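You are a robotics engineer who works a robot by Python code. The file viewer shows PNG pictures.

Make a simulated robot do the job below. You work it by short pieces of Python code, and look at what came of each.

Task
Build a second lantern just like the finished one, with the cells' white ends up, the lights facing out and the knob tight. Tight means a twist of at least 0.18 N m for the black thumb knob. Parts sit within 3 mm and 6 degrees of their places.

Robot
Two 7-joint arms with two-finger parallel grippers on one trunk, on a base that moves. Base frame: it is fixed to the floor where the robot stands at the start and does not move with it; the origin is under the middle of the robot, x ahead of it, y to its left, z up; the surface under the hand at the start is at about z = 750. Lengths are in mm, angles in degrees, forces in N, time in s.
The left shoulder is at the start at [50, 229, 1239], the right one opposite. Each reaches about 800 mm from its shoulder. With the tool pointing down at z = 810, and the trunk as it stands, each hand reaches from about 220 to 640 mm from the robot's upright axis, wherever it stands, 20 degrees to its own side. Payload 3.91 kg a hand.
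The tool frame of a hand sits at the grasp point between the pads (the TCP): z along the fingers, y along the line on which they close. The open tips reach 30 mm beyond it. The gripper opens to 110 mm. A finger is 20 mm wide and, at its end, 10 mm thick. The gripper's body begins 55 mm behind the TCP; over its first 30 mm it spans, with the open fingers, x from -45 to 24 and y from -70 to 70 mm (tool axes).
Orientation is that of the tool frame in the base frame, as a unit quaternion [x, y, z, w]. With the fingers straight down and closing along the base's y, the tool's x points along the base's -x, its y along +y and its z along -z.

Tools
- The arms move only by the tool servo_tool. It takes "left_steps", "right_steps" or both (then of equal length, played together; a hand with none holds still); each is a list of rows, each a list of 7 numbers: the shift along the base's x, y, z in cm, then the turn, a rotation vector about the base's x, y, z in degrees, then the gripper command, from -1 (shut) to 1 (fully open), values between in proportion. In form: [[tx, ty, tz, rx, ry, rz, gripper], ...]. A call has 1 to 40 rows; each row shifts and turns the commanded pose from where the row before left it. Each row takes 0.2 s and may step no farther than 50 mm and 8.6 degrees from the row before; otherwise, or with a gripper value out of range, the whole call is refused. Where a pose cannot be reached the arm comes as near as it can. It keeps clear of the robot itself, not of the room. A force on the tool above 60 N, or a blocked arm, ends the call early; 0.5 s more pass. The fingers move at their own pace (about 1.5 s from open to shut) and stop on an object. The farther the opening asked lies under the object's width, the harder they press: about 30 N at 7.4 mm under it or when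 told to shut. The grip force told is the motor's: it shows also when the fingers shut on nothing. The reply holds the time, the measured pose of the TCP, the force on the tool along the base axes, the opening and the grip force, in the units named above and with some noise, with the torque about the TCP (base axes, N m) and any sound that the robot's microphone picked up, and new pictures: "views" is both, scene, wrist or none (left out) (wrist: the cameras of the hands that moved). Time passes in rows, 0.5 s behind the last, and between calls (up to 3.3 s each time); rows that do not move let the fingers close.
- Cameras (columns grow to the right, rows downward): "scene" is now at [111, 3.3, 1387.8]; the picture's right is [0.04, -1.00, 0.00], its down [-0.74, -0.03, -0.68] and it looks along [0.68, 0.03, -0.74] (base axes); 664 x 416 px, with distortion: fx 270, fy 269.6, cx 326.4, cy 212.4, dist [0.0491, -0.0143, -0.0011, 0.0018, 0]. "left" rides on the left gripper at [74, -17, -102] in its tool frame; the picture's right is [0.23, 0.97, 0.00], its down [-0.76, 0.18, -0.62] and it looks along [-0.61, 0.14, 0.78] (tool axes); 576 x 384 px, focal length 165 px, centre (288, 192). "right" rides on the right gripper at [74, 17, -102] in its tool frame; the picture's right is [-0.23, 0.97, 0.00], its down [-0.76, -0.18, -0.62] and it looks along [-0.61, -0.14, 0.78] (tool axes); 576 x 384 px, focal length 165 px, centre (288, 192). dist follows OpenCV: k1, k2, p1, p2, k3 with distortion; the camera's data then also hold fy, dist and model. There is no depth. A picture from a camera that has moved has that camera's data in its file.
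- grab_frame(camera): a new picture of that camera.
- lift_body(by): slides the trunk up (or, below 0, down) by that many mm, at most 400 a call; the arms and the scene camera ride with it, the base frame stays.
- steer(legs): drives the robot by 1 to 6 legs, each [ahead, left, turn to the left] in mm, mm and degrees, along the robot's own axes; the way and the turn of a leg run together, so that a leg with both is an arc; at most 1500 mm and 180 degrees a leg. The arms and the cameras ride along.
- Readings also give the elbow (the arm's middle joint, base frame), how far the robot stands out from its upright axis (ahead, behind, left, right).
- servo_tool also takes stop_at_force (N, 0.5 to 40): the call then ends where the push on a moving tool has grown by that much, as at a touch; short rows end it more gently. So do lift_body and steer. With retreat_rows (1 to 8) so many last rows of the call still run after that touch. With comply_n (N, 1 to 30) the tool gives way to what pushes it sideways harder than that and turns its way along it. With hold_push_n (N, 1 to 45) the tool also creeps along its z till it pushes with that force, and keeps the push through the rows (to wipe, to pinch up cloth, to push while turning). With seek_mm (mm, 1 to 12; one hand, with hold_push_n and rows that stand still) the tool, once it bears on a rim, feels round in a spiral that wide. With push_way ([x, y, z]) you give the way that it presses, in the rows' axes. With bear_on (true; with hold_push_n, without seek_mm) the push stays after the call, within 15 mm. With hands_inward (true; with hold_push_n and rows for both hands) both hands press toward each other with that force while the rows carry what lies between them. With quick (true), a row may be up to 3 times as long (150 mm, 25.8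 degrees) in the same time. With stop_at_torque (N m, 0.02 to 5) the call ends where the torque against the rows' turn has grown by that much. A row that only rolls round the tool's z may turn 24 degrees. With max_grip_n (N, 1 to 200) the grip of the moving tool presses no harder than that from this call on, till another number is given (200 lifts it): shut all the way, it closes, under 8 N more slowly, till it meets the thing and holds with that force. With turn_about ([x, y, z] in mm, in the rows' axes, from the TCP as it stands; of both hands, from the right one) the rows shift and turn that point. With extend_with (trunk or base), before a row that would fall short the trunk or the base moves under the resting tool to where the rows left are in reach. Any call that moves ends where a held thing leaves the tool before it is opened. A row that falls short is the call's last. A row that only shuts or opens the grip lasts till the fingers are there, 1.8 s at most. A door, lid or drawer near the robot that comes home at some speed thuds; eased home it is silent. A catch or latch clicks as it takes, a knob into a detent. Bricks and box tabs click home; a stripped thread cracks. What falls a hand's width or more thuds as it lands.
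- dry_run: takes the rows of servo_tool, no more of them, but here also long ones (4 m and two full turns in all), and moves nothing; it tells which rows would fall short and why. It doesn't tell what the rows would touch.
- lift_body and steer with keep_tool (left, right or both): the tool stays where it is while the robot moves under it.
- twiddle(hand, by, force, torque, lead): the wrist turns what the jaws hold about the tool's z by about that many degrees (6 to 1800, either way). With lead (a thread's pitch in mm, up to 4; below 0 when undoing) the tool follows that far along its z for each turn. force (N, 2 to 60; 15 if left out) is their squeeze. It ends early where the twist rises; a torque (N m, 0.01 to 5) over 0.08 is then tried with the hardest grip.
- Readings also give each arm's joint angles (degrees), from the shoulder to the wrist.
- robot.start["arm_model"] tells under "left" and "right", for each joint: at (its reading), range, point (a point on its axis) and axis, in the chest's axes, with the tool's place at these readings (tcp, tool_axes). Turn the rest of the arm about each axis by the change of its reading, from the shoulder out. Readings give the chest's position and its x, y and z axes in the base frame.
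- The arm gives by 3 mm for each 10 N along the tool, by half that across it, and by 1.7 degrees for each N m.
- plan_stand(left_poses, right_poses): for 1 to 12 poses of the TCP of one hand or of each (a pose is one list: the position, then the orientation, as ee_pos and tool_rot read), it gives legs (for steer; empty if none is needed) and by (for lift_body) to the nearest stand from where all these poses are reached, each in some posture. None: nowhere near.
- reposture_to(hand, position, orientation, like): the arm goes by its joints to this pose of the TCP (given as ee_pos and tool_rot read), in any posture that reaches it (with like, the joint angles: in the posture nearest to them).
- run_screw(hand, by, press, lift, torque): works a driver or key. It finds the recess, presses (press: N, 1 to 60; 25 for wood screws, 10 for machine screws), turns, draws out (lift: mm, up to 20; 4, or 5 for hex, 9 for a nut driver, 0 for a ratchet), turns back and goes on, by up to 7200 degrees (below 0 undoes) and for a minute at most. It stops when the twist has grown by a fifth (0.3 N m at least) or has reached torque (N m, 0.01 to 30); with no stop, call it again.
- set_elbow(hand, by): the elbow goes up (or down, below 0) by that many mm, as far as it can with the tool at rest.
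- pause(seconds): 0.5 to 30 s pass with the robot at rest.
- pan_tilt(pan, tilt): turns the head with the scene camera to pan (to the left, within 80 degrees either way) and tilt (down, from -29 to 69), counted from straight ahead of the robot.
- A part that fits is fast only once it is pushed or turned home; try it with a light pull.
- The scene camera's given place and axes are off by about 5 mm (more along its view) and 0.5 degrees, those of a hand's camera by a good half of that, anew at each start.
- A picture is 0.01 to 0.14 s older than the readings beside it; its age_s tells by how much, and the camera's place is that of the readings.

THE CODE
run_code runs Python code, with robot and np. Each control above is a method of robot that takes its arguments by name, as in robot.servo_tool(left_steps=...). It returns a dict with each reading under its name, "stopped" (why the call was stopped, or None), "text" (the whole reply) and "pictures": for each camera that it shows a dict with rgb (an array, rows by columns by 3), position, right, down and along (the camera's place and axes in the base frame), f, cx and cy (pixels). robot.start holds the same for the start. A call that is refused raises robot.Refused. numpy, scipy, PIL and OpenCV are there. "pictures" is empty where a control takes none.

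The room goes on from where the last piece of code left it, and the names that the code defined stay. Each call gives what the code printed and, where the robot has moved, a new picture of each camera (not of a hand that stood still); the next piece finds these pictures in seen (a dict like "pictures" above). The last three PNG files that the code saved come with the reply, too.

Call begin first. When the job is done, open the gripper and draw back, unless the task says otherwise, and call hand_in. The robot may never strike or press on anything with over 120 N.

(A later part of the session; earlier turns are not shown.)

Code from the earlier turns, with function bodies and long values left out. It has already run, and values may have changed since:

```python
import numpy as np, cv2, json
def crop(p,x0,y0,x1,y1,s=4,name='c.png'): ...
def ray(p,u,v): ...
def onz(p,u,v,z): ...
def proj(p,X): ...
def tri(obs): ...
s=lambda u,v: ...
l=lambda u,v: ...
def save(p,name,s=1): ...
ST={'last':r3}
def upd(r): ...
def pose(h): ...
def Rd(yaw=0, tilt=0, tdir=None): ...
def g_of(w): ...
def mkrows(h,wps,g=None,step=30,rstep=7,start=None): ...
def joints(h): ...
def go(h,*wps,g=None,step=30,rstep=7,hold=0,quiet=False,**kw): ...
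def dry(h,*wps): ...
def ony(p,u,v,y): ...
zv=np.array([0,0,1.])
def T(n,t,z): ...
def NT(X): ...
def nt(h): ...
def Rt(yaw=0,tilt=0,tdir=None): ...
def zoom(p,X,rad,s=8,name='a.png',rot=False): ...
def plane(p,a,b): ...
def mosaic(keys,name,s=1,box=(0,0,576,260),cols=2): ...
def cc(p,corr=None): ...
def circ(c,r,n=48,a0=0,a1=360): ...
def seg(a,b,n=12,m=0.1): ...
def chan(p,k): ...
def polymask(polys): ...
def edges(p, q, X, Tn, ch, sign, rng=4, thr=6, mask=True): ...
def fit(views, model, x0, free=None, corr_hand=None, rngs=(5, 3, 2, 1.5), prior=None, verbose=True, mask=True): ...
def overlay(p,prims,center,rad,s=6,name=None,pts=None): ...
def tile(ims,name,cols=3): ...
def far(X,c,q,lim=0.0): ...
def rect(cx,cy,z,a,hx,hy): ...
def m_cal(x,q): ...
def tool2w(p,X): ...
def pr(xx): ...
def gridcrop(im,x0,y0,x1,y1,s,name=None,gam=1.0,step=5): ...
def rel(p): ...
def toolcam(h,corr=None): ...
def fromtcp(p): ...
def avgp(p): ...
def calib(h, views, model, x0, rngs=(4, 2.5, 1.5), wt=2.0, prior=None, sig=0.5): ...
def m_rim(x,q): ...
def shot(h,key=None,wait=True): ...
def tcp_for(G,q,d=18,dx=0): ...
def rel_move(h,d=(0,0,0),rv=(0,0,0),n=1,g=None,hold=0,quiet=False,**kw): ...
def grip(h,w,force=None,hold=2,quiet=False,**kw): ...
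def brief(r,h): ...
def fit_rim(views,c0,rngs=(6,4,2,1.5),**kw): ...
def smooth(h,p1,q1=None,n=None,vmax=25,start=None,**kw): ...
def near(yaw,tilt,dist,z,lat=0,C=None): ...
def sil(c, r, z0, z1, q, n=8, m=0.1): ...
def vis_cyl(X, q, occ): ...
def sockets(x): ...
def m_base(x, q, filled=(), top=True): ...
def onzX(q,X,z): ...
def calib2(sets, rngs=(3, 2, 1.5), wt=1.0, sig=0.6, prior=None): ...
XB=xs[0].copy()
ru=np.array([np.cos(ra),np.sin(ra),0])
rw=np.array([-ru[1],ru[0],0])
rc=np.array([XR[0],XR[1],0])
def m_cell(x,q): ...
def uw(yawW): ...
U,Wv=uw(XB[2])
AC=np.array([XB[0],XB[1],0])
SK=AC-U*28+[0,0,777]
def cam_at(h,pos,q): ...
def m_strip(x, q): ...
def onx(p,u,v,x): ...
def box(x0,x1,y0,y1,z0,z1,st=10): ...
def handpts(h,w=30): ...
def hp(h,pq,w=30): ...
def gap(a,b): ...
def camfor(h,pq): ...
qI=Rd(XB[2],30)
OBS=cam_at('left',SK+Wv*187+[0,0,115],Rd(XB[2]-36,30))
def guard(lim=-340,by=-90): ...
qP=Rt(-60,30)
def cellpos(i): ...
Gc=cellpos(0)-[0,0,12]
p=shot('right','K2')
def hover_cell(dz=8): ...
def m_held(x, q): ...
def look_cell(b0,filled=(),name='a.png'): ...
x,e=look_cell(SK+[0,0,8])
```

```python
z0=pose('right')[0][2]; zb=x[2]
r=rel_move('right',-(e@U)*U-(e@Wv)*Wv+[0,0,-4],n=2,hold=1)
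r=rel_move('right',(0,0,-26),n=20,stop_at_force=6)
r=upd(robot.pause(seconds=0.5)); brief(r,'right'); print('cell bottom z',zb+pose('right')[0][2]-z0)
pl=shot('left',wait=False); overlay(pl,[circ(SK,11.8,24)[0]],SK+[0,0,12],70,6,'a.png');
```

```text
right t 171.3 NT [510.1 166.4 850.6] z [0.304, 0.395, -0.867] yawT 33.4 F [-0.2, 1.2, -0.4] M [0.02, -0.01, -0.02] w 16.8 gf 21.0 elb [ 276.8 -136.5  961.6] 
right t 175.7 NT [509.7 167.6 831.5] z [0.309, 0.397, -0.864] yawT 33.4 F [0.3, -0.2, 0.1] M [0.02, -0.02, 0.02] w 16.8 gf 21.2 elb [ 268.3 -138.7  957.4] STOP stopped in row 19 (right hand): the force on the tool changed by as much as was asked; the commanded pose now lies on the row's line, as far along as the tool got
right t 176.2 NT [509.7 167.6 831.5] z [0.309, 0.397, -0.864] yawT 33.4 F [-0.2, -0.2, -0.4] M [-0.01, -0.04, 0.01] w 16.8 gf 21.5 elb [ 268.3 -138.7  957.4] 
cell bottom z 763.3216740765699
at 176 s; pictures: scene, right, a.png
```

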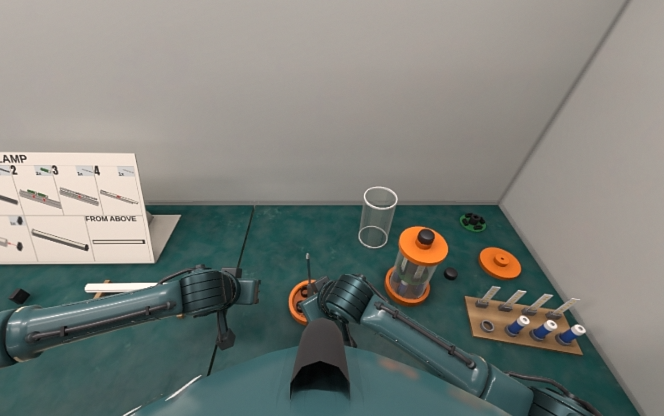

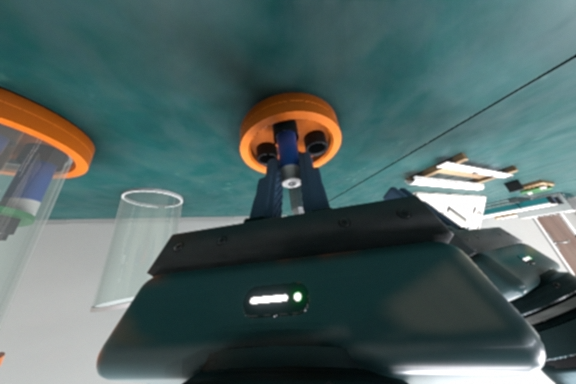

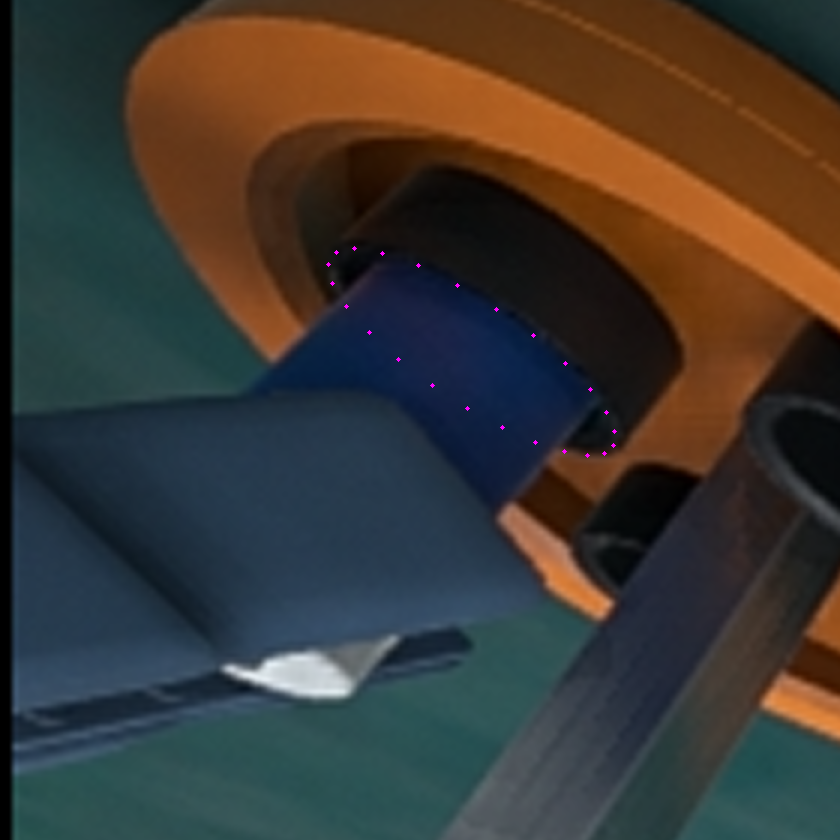

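```python
def release_back(w=28,back=45,up=25):
    r=grip('right',w,hold=1,quiet=True)
    pp,qq=pose('right')
    r=rel_move('right',-qq.apply([0,0,back])+[0,0,up],n=6,quiet=True,stop_at_force=6); brief(r,'right'); return r
r=release_back()
qa=Rt(70,0)
W=[(AC-U*70+[0,0,960],Rt(40,20)),(AC-U*40+[0,0,1010],Rt(60,5)),(AC+[0,0,1010],qa),(AC+[0,0,955],qa),(AC+[0,0,958],Rt(-20,0))]
dry('right',*W)
r=go('right',*W[:3],g=g_of(30)); nt('right')
p=shot('right'); overlay(p,[seg(AC+[0,0,845],AC+[0,0,961],12,0),tool2w(p,[[0,0,30]])],AC+[0,0,900],70,6,'a.png');
```

```text
right t 180.1 NT [489.8 153.6 895.3] z [0.308, 0.399, -0.864] yawT 33.3 F [-0.2, 0.8, 0.5] M [0.01, 0.02, -0.01] w 27.9 gf 0.0 elb [ 273.3 -150.4  960.4] 
every row is in reach
right t 182.3 NT [ 543.   187.9 1008.4] z [0.003, -0.011, -1.0] yawT 70.1 F [0.5, 0.6, -0.2] M [0.0, -0.02, 0.04] w 29.9 gf 0.1 elb [ 445.4  -83.5 1119.4] 
right NT tcp [ 543.   187.9 1008.4] elbow [ 445.4  -83.5 1119.4] J [65.1, 5.0, -68.0, 88.6, 63.3, -107.8, 4.4]
at 183 s; pictures: scene, right, a.png
```

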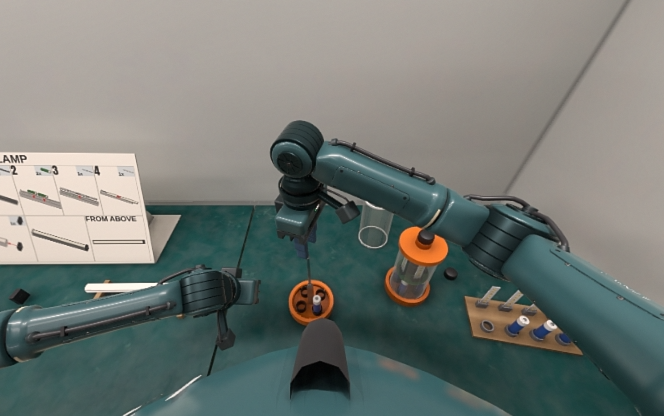

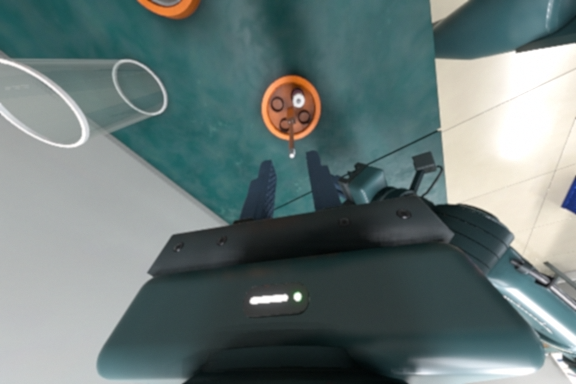

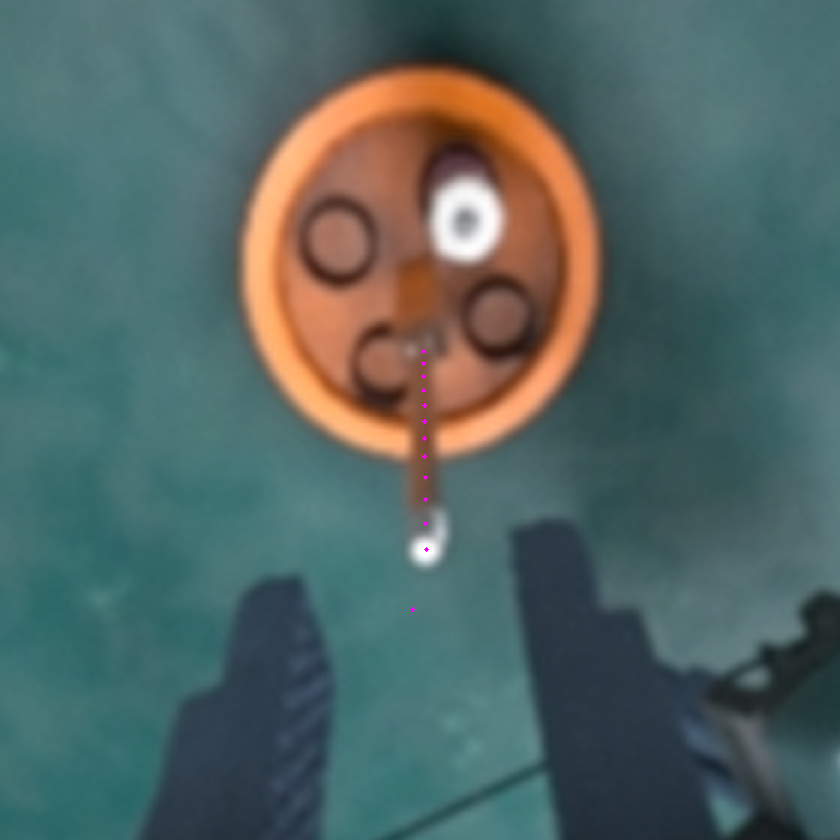

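```python
TURNED=-26.0
def turn_base(ang,y0=90,z=957):
    global TURNED
    r=go('right',(AC+[0,0,1005],Rt(y0,0)),g=g_of(30),hold=1,quiet=True)
    r=go('right',(AC+[0,0,z],Rt(y0,0)),step=10,hold=1,stop_at_force=6)
    if r['stopped']: return r
    r=grip('right',0,force=200,hold=1,quiet=True)
    r=rel_move('right',(0,0,5),n=2,hold=1)
    n=int(np.ceil(abs(ang)/7*1.3)); s=np.diff((1-np.cos(np.linspace(0,np.pi,n+1)))/2)
    r=upd(robot.servo_tool(right_steps=[[0,0,0,0,0,float(ang*k),-1] for k in s]+[[0,0,0,0,0,0,-1]])); brief(r,'right')
    r=rel_move('right',(0,0,-5),n=5,hold=1)
    r=grip('right',30,hold=1,quiet=True)
    r=rel_move('right',(0,0,55),n=4,quiet=True); TURNED+=ang
    return r
def refit_base(views,filled,x0=None):
    global XB,U,Wv,AC,SK,qI
    x=fit(views,lambda x,q:m_base(x,q,filled,top=False),XB if x0 is None else x0,free=[0,1,2],rngs=(7,4,2.5,1.5),mask=False)
    print('base',x[:3],'moved',x[:3]-XB[:3]); XB=x
    U,Wv=uw(XB[2]); AC=np.array([XB[0],XB[1],0]); SK=AC-U*28+[0,0,777]; qI=Rd(XB[2],30)
r=turn_base(-90)
pr_=shot('right'); pl=shot('left',wait=False)
# sockets: index 2 is the near one; turning by -90 takes index 2 to 1
refit_base([pr_,pl],(1,))
tile([overlay(p,m_base(XB,cc(p),(1,),False),AC+[0,0,775],r_,s_) for p,r_,s_ in zip((pl,pr_),(100,50),(4,8))],'a.png',2)
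```

```text
right t 186.0 NT [540.8 189.  954.5] z [-0.004, 0.001, -1.0] yawT 89.8 F [-0.3, 0.3, 0.3] M [0.0, 0.01, 0.01] w 29.9 gf 0.0 elb [ 448.4  -95.6 1122.1] 
right t 187.9 NT [541.4 190.  957.8] z [-0.0, 0.003, -1.0] yawT 89.7 F [0.0, 0.9, -7.7] M [0.06, 0.03, 0.01] w 5.7 gf 30.5 elb [ 450.6  -98.3 1126.2] 
right t 191.9 NT [541.9 189.8 958. ] z [0.003, -0.004, -1.0] yawT -0.3 F [-0.3, 0.2, -8.7] M [0.0, -0.04, -0.02] w 5.7 gf 30.0 elb [ 438.2  -88.9 1099.7] 
right t 193.2 NT [541.3 189.7 955.2] z [0.005, -0.003, -1.0] yawT -0.3 F [0.2, -3.3, 1.9] M [-0.09, 0.01, 0.03] w 5.7 gf 29.8 elb [ 434.8  -87.7 1099.9] 
n/med: [(132, 0.31), (122, 0.3)]
base [450.61 351.62  51.79] moved [-2.13  0.93 -0.21]
at 196 s; pictures: scene, right, a.png
```

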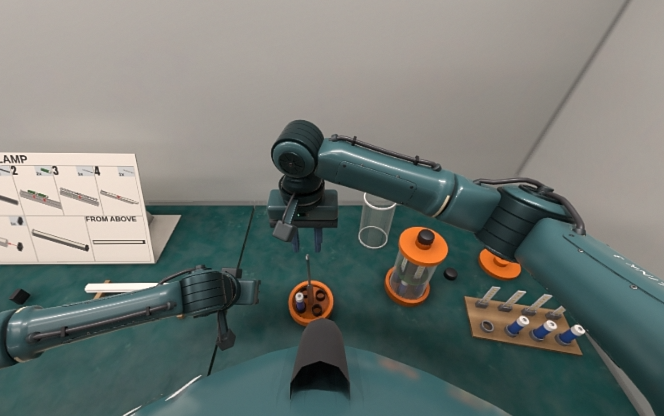

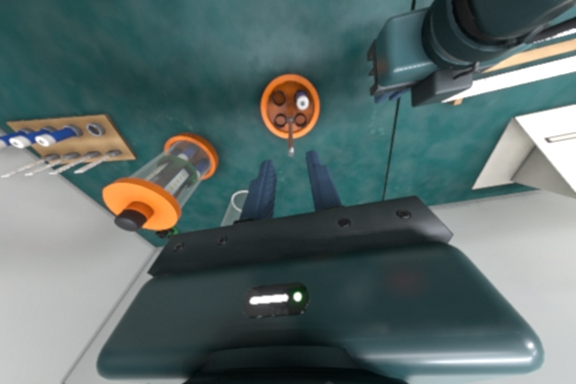

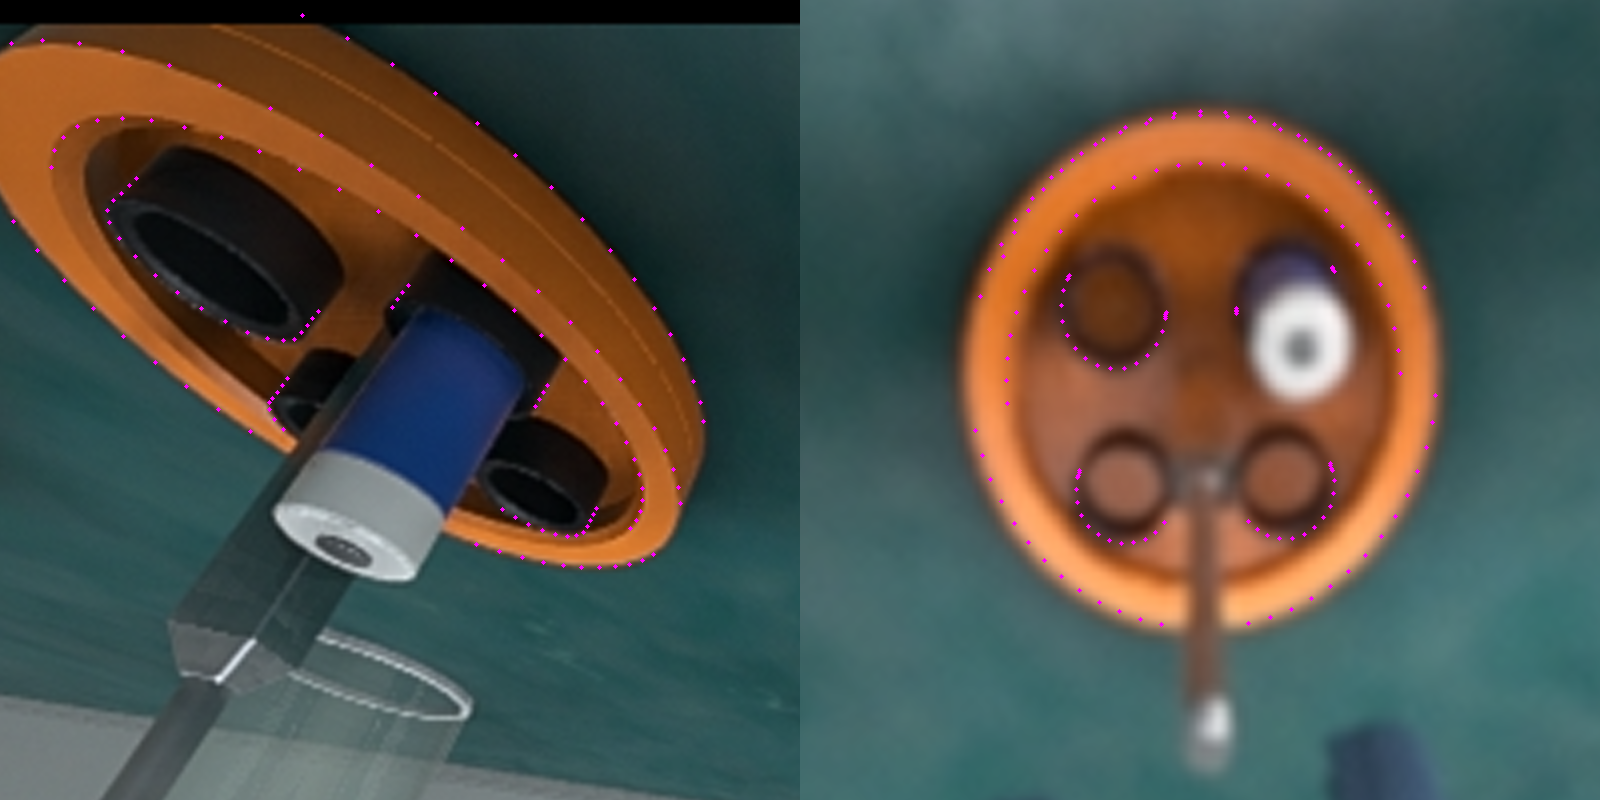

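```python
def to_rack():
    r=go('right',(T(450,110,1000),Rt(0,15)),(T(420,-20,930),Rt(-10,25)),g=g_of(34),quiet=True); guard()
    r=go('right',(T(430,-160,915),Rt(-45,28)),quiet=True); guard(); return r
def pick_cell(i):
    Gc=cellpos(i)-[0,0,12]
    r=go('right',(tcp_for(Gc,qP)+[0,0,75],qP),quiet=True); guard()
    r=go('right',(tcp_for(Gc,qP)+[0,0,32],qP),step=15,hold=1,stop_at_force=6)
    if r['stopped']: return r
    p=shot('right'); x=fit([p],m_cell,list(cellpos(i))+[9.2,9.5],free=[0,1],rngs=(4,3,2),mask=False); d=x[:3]-cellpos(i); print('seen offset',d)
    assert np.linalg.norm(d)<3
    r=go('right',(tcp_for(Gc+d*0.5,qP),qP),step=8,stop_at_force=5,hold=1)
    if r['stopped']: return r
    r=grip('right',0,force=25,hold=1); assert 15<r['right_grip_width']<19
    r=rel_move('right',(0,0,30),n=10,stop_at_force=8,quiet=True)
    if r['stopped']: brief(r,'right'); return r
    return rel_move('right',(0,0,55),n=3)
to_rack(); r=pick_cell(1)
if not r['stopped']:
    r=hover_cell(); x,e=look_cell(SK+[0,0,8],(1,))
```

```text
elbow lowered [ 256.6 -359.5 1170. ] [ 187.6 -336.2 1084.5]
elbow lowered [ 181.6 -360.5 1109.1] [ 147.3 -303.  1029.8]
right t 206.6 NT [ 469.  -262.9  856.4] z [0.374, -0.337, -0.864] yawT -60.4 F [-0.2, -1.1, 0.0] M [-0.02, 0.01, 0.0] w 33.9 gf 0.0 elb [ 142.3 -292.3 1017.1] 
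n/med: [(37, 0.49)]
seen offset [1.63 0.26 0.  ]
right t 209.0 NT [ 469.2 -262.1  824.7] z [0.375, -0.333, -0.865] yawT -60.0 F [0.1, -0.1, 0.0] M [0.0, 0.01, 0.01] w 33.9 gf 0.0 elb [ 141.2 -281.7 1009.5] 
right t 210.2 NT [ 469.1 -262.1  824.7] z [0.379, -0.331, -0.864] yawT -59.5 F [0.4, 0.8, -0.3] M [-0.01, 0.04, 0.05] w 16.8 gf 20.1 elb [ 137.9 -285.1 1009.5] 
right t 213.6 NT [ 471.2 -262.6  909.1] z [0.38, -0.325, -0.866] yawT -59.3 F [0.5, -0.2, -1.2] M [-0.02, 0.02, -0.02] w 16.8 gf 20.1 elb [ 148.5 -303.5 1030.6] 
right t 219.2 NT [507.8 170.3 854.4] z [0.307, 0.39, -0.868] yawT 33.3 F [0.8, -0.3, 0.1] M [0.0, 0.05, -0.01] w 16.8 gf 20.4 elb [ 286.8 -145.1  960.1] 
n/med: [(16, 0.21), (26, 0.29)]
view shifts [array([-0.11, -0.06, -0.2 ]), array([-0.02, -0.81,  0.14])] cell bottom - socket: U 1.79 W 1.80 z 12.51 lean [0.24 0.23]
at 220 s; pictures: scene, right, a.png
```

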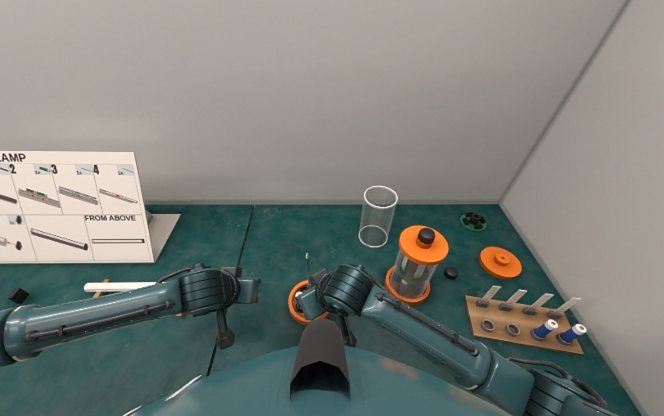

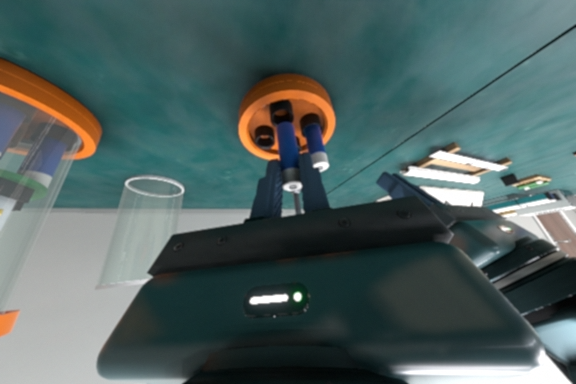

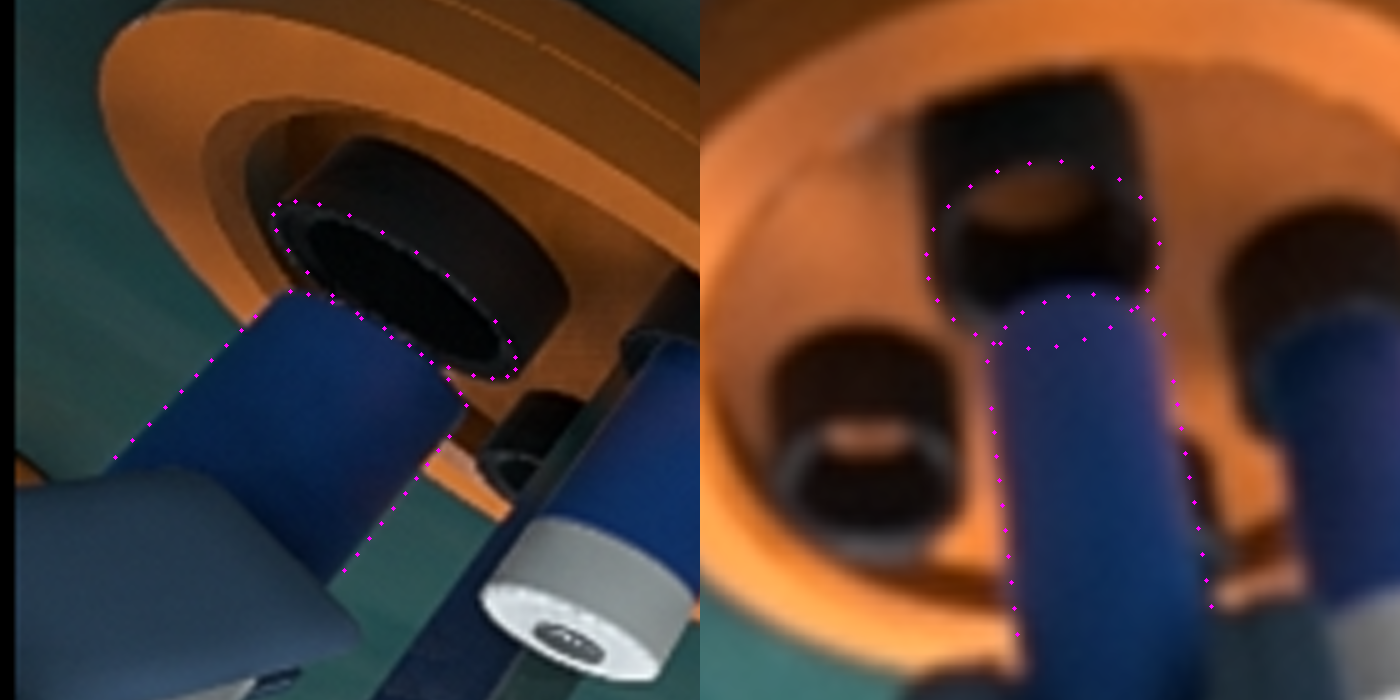

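```python
def insert_cell(x,e,filled):
    dz=5-e[2]
    r=rel_move('right',-(e@U)*U-(e@Wv)*Wv+[0,0,dz],n=3,hold=1,quiet=True)
    x,e=look_cell(SK+[0,0,5],filled)
    assert np.hypot(e[0],e[1])<1.6
    z0=pose('right')[0][2]; zb=x[2]
    r=rel_move('right',-(e@U)*U*0.7-(e@Wv)*Wv*0.7,n=1,quiet=True)
    r=rel_move('right',(0,0,-26),n=20,stop_at_force=6)
    r=upd(robot.pause(seconds=0.5)); zb=zb+pose('right')[0][2]-z0; print('cell bottom z',zb)
    pl=shot('left',wait=False); overlay(pl,[circ(SK,11.8,24)[0]],SK+[0,0,12],70,6,'b.png'); return zb
zb=insert_cell(x,e,(1,))
```

```text
n/med: [(18, 0.31), (25, 0.31)]
view shifts [array([-0.13, -0.07, -0.19]), array([ 0.19, -0.74,  0.06])] cell bottom - socket: U -0.23 W -0.70 z 4.08 lean [-0.73 -0.03]
right t 225.7 NT [508.1 167.2 826.8] z [0.309, 0.391, -0.867] yawT 33.2 F [0.6, -1.0, 1.2] M [-0.03, -0.03, -0.04] w 16.8 gf 20.4 elb [ 278.2 -143.2  957.5] STOP stopped in row 18 (right hand): the force on the tool changed by as much as was asked; the commanded pose now lies on the row's line, as far along as the tool got
cell bottom z 762.3829182027375
at 226 s; pictures: scene, right, a.png, b.png
```

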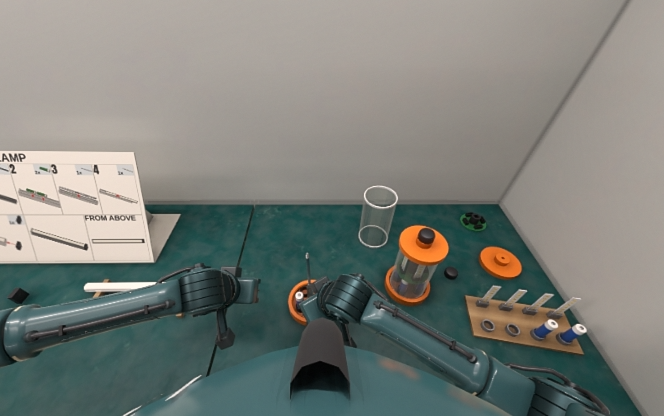

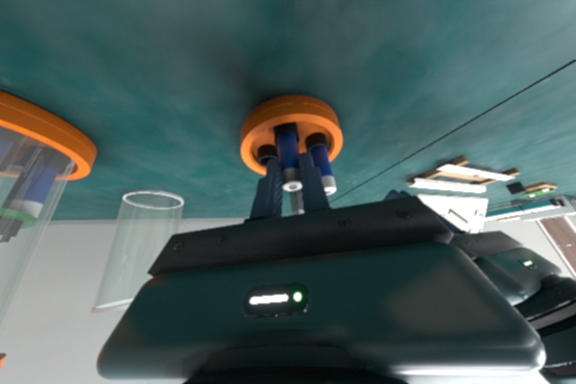

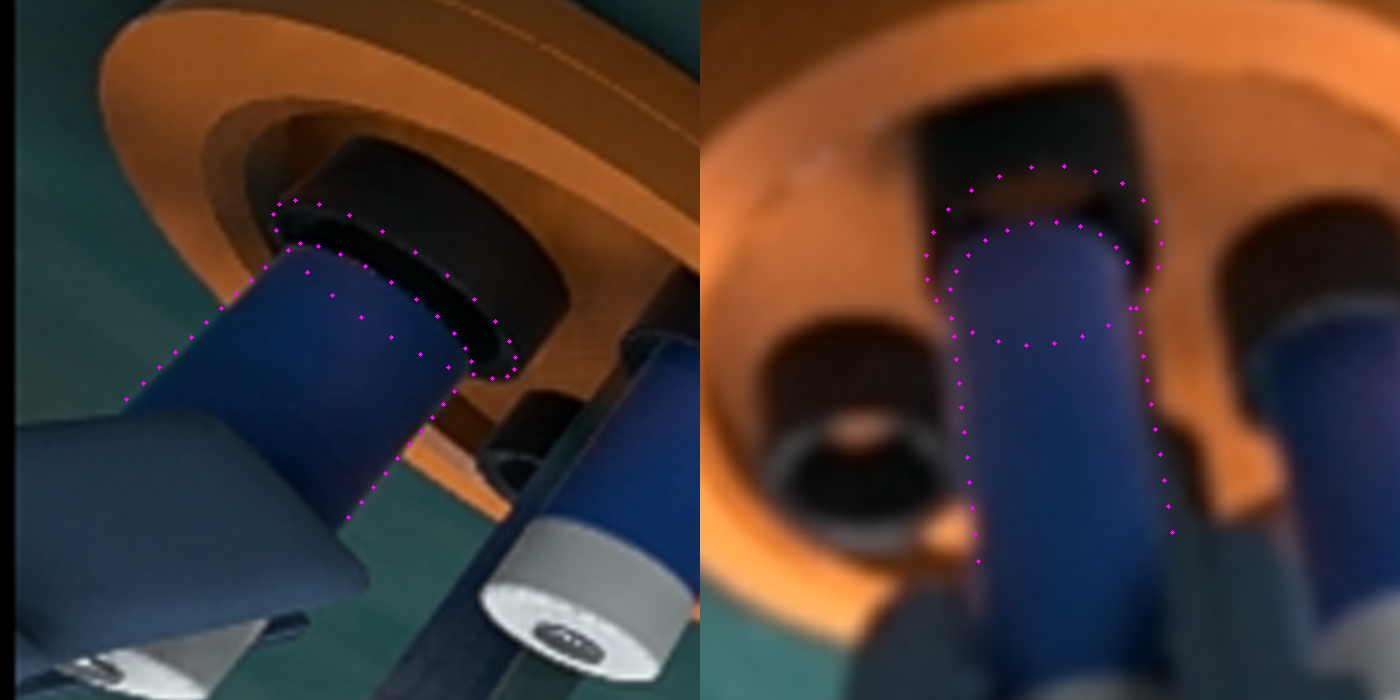

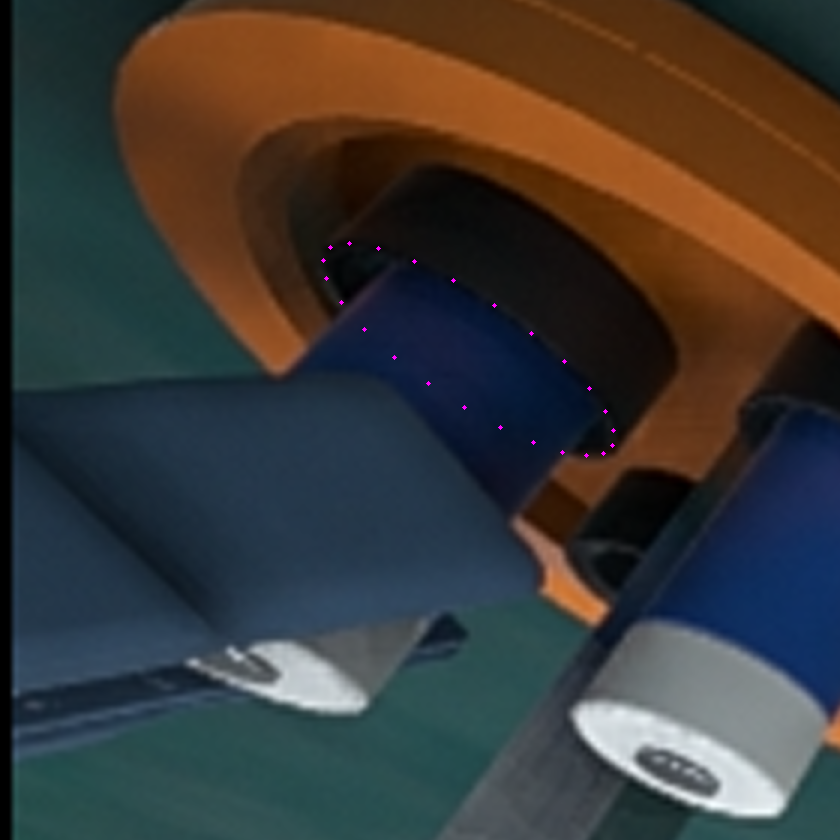

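```python
def next_quarter(filled):
    r=release_back(); assert not r['stopped']
    r=go('right',(AC-U*70+[0,0,960],Rt(40,20)),(AC-U*40+[0,0,1010],Rt(65,5)),g=g_of(30),quiet=True); assert not r['stopped']
    r=turn_base(-90); assert not r['stopped']
    pr_=shot('right'); pl=shot('left',wait=False); refit_base([pr_,pl],filled)
next_quarter((0,1))
to_rack(); r=pick_cell(2)
if not r['stopped']:
    r=hover_cell(); x,e=look_cell(SK+[0,0,9],(0,1))
```

```text
right t 230.1 NT [488.5 154.5 893.3] z [0.309, 0.393, -0.866] yawT 33.2 F [-0.6, 0.3, 0.4] M [-0.04, -0.03, 0.02] w 28.2 gf 0.0 elb [ 284.9 -151.4  964. ] 
right t 235.5 NT [535.7 189.5 957.7] z [0.006, 0.001, -1.0] yawT 89.8 F [-0.2, -0.1, -0.5] M [0.04, 0.02, 0.02] w 29.9 gf 0.1 elb [ 450.2 -100.2 1127.4] 
right t 237.4 NT [537.6 189.4 959.4] z [0.002, -0.001, -1.0] yawT 89.9 F [0.0, 0.7, -8.6] M [0.01, 0.0, 0.02] w 5.6 gf 31.1 elb [ 449.1  -97.1 1125.5] 
right t 241.0 NT [538.1 188.  959.8] z [0.001, -0.004, -1.0] yawT -0.1 F [-0.3, 0.1, -9.8] M [0.0, 0.03, -0.01] w 5.6 gf 30.5 elb [ 440.   -90.6 1099.8] 
right t 242.3 NT [539.2 188.8 957.7] z [0.003, -0.008, -1.0] yawT -0.1 F [1.6, -2.2, -1.4] M [-0.08, -0.03, 0.01] w 5.6 gf 30.0 elb [ 440.1  -87.3 1098.2] 
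n/med: [(123, 0.52), (104, 0.35)]
base [449.57 350.31  52.61] moved [-1.05 -1.31  0.81]
elbow lowered [ 261.4 -358.7 1168.5] [ 198.5 -339.1 1084.5]
elbow lowered [ 176.3 -378.5 1188.4] [ 134.7 -351.4 1102.6]
right t 256.0 NT [ 460.9 -315.4  856.6] z [0.378, -0.331, -0.864] yawT -60.0 F [0.4, 0.2, -0.7] M [0.01, 0.0, 0.03] w 33.7 gf 0.0 elb [ 137.3 -337.9 1076.2] 
n/med: [(36, 0.42)]
seen offset [-0.38  0.54  0.  ]
right t 258.4 NT [ 460.9 -313.9  826.3] z [0.379, -0.331, -0.864] yawT -59.9 F [-0.7, -0.4, -0.8] M [0.0, 0.0, 0.0] w 33.7 gf 0.1 elb [ 136.6 -327.6 1061.2] 
right t 259.6 NT [ 461.  -314.   826.1] z [0.372, -0.332, -0.867] yawT -60.0 F [0.0, 0.9, -0.2] M [0.0, 0.0, 0.0] w 16.7 gf 20.7 elb [ 136.6 -327.6 1061.2] 
right t 262.9 NT [ 460.4 -314.4  911. ] z [0.372, -0.332, -0.867] yawT -60.0 F [-1.4, 1.6, -0.1] M [-0.01, 0.01, 0.02] w 16.7 gf 20.8 elb [ 139.5 -352.3 1107.4] 
right t 268.6 NT [507.6 167.8 852.5] z [0.306, 0.394, -0.867] yawT 33.9 F [0.4, -0.1, -0.4] M [-0.01, 0.01, -0.01] w 16.7 gf 21.0 elb [ 297.  -150.4  970.6] 
n/med: [(20, 0.18), (23, 0.58)]
view shifts [array([-0.09, -0.28, -0.36]), array([ 1.18, -0.55,  0.61])] cell bottom - socket: U 0.37 W 1.32 z 7.09 lean [-0.06  0.29]
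at 269 s; pictures: scene, right, a.png
```

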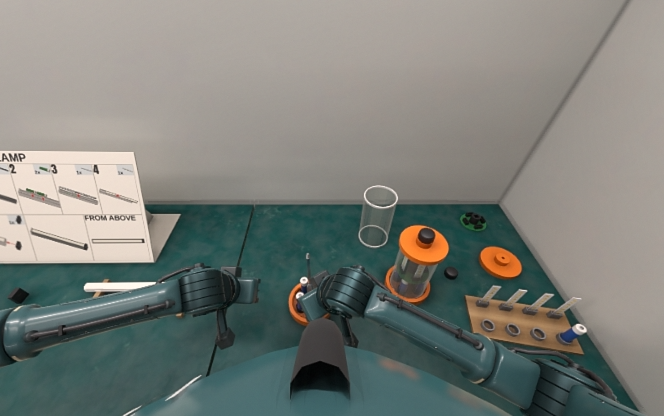

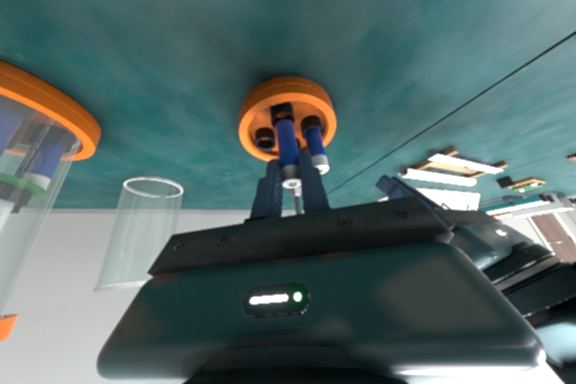

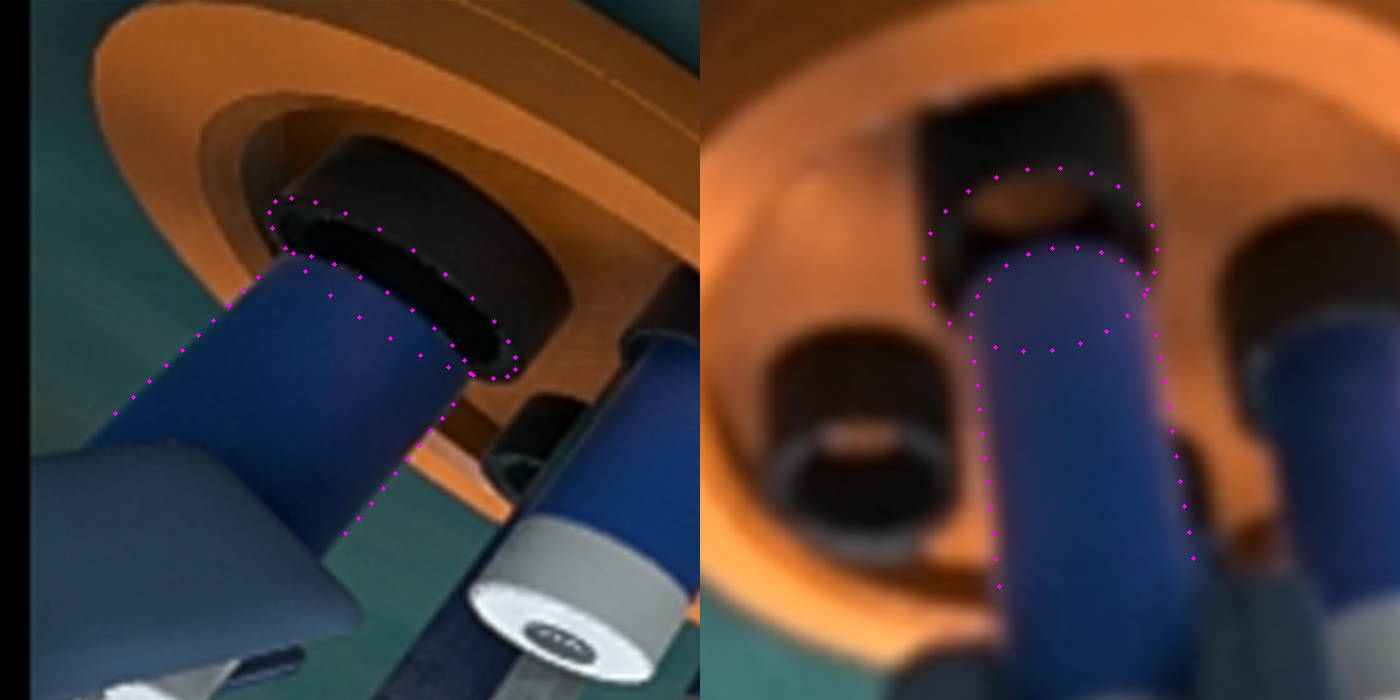

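```python
zb=insert_cell(x,e,(0,1)); assert zb<765
next_quarter((0,1,3))
def elbow_to(z,h='right'):
    e=ST['last'][h+'_elbow'][2]
    if e>z+25:
        r=upd(robot.set_elbow(hand=h,by=float(z-e))); print('elbow',NT(r[h+'_elbow']),r['stopped'])
def to_rack(w=34):
    r=go('right',(T(450,110,1000),Rt(0,15)),(T(420,40,940),Rt(-5,25)),g=g_of(w),quiet=True); elbow_to(1010)
    r=go('right',(T(420,-60,920),Rt(-25,28)),quiet=True); elbow_to(1000)
    r=go('right',(T(430,-160,915),Rt(-45,28)),quiet=True); elbow_to(1000); return r
to_rack()
Gc=cellpos(3)-[0,0,12]
print('nearest to wall t',NT(hp('right',(tcp_for(Gc,qP),qP),34))[:,1].min())
r=go('right',(T(445,-280,905),qP)); elbow_to(1000)
```

```text
n/med: [(20, 0.2), (23, 0.49)]
view shifts [array([-0.08, -0.3 , -0.38]), array([ 0.82, -0.39,  0.54])] cell bottom - socket: U 0.60 W -0.48 z 4.45 lean [-0.14  0.2 ]
right t 275.1 NT [507.6 166.1 831.1] z [0.306, 0.394, -0.867] yawT 33.9 F [-0.4, -1.3, 1.4] M [0.0, 0.01, 0.01] w 16.7 gf 20.7 elb [ 295.5 -157.3  970.2] STOP stopped in row 19 (right hand): the force on the tool changed by as much as was asked; the commanded pose now lies on the row's line, as far along as the tool got
cell bottom z 763.3534737898281
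right t 279.5 NT [489.3 152.8 892.9] z [0.306, 0.394, -0.867] yawT 33.9 F [-0.1, -0.2, -0.4] M [0.04, 0.01, -0.03] w 28.0 gf 0.2 elb [ 302.8 -167.1  977.8] 
right t 285.1 NT [537.6 186.5 958.3] z [-0.002, 0.001, -1.0] yawT 89.8 F [-0.2, -0.3, 0.3] M [0.02, 0.01, -0.02] w 29.8 gf 0.1 elb [ 455.1  -99.4 1125.2] 
right t 286.9 NT [537.3 187.8 957.7] z [-0.002, -0.003, -1.0] yawT 89.8 F [-0.4, -0.4, -8.1] M [0.02, -0.03, -0.01] w 5.7 gf 30.1 elb [ 453.2 -101.  1128.2] 
right t 290.8 NT [538.  186.3 959.4] z [-0.005, 0.003, -1.0] yawT 0.3 F [0.0, 0.5, -8.6] M [-0.02, -0.02, -0.01] w 5.7 gf 30.0 elb [ 436.9  -90.8 1092.2] 
right t 292.1 NT [538.  188.  956.5] z [-0.003, 0.004, -1.0] yawT 0.3 F [-1.1, 0.5, -4.2] M [-0.08, -0.03, -0.03] w 5.7 gf 29.9 elb [ 439.   -90.  1088.3] 
n/med: [(104, 0.79), (98, 0.33)]
base [448.43 350.01  52.68] moved [-1.13 -0.3   0.08]
elbow [ 300.6 -230.1 1008.1] None
elbow [ 189.4 -264.8  998.9] None
elbow [ 133.3 -269.4  998.9] None
nearest to wall t -410.7
right t 304.0 NT [ 445.9 -281.9  904.7] z [0.371, -0.33, -0.868] yawT -60.1 F [0.3, 0.3, 0.2] M [-0.01, -0.05, 0.02] w 33.9 gf 0.0 elb [ 116.4 -291.1 1020.1]
at 304 s; pictures: scene, right, a.png, b.png
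```

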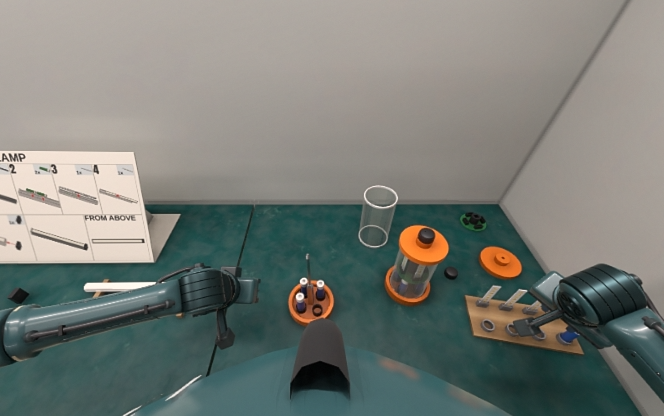

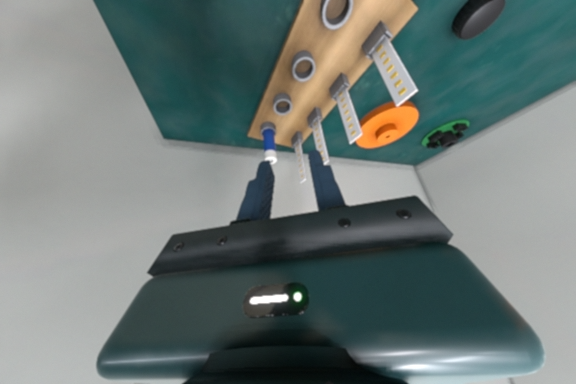

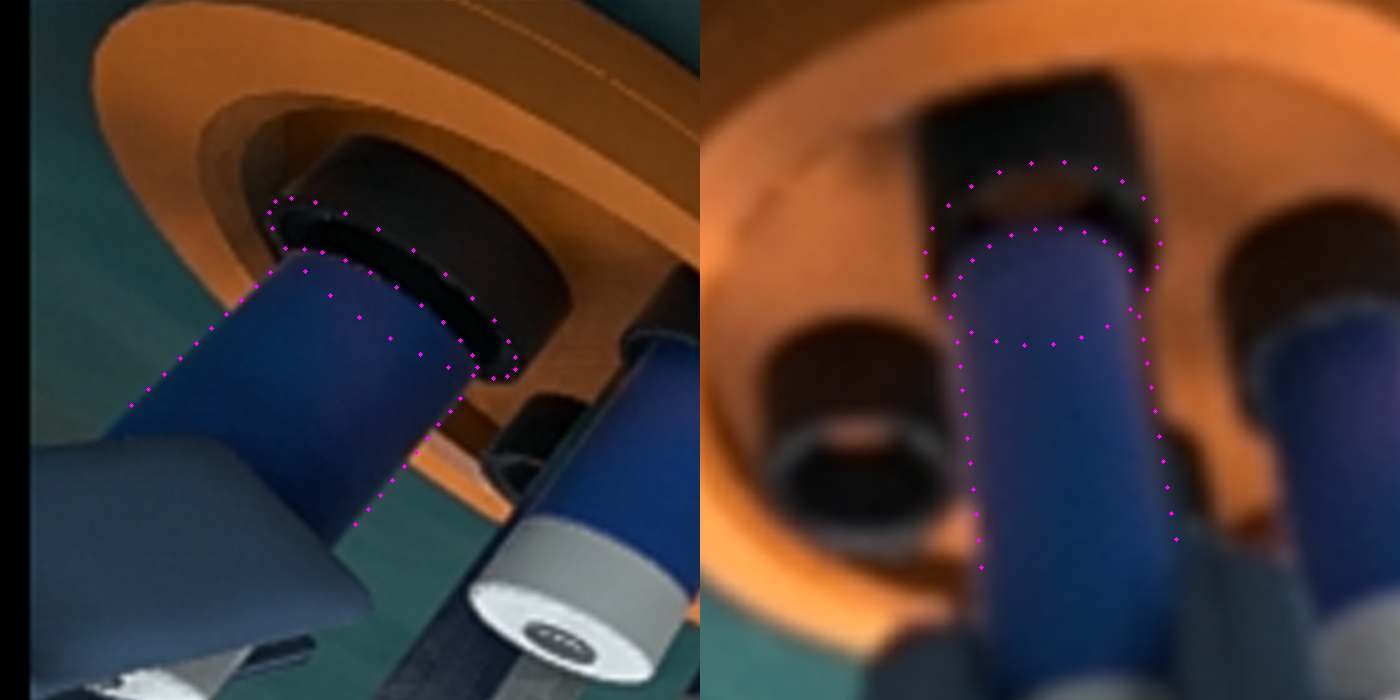

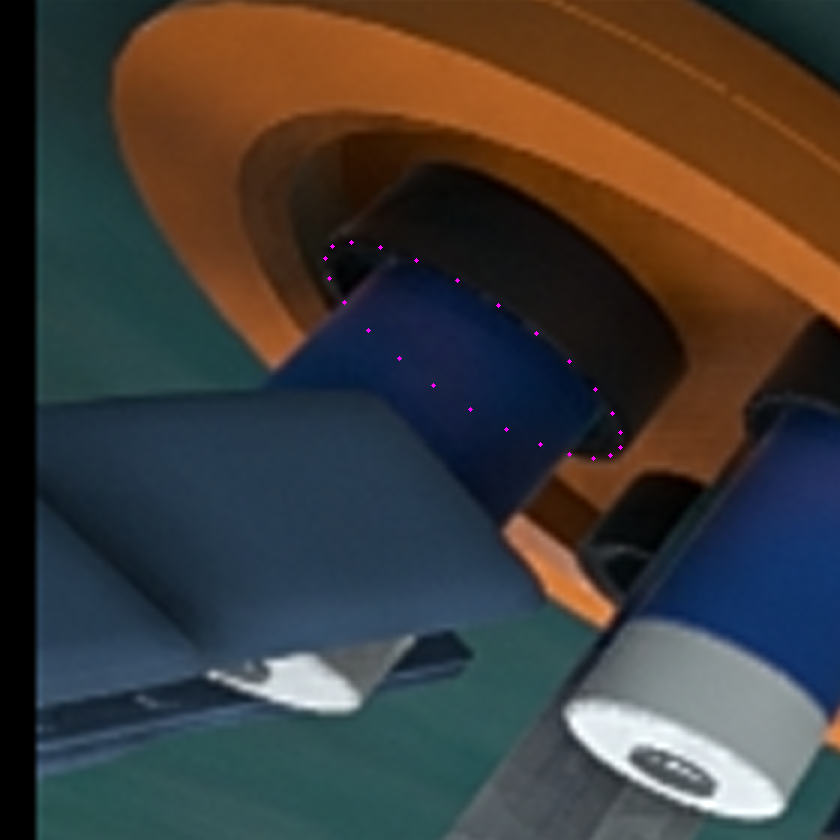

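```python
qP=Rt(-70,30)
print('nearest to wall t',NT(hp('right',(tcp_for(Gc,qP),qP),34))[:,1].min())
r=pick_cell(3)
if not r['stopped']:
    r=go('right',(T(440,-280,915),qP))
    r=hover_cell(); x,e=look_cell(SK+[0,0,9],(0,1,3))
```

```text
nearest to wall t -399.9
right t 307.1 NT [ 454.6 -365.5  856.7] z [0.313, -0.391, -0.865] yawT -70.0 F [-0.4, 0.4, -0.7] M [0.01, 0.04, -0.03] w 33.9 gf 0.1 elb [ 120.5 -285.8 1019.4] 
n/med: [(8, 0.11)]
seen offset [  8.47 -11.7    0.  ]
Traceback (most recent call last):
  File "code50", line 4, in <module>
    r=pick_cell(3)
  File "code46", line 11, in pick_cell
    assert np.linalg.norm(d)<3
           ^^^^^^^^^^^^^^^^^^^
AssertionError
at 308 s; pictures: scene, right
```

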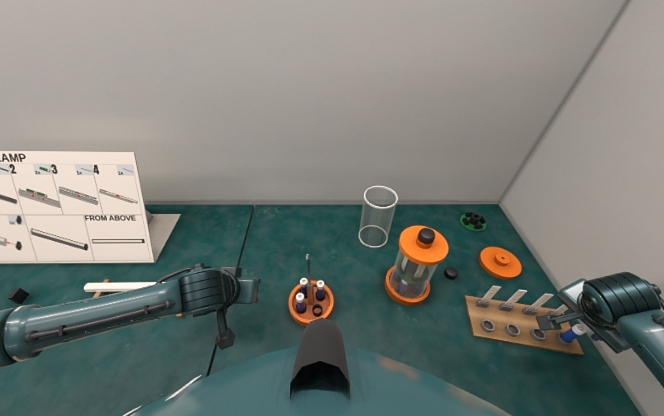

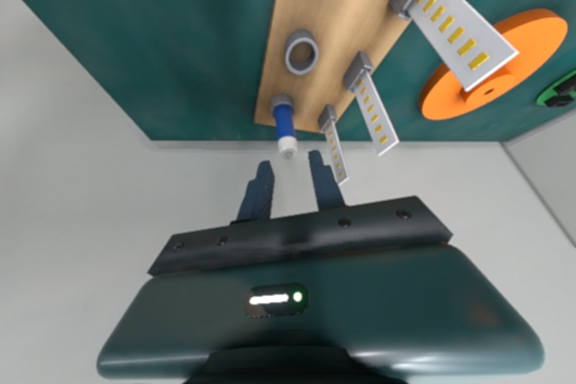

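```python
p=shot('right'); overlay(p,m_cell(list(cellpos(3))+[9.2,9.2],cc(p))+[tool2w(p,[[0,0,18]])],Gc,45,10,'a.png');
```

```text
at 308 s; pictures: scene, a.png
```

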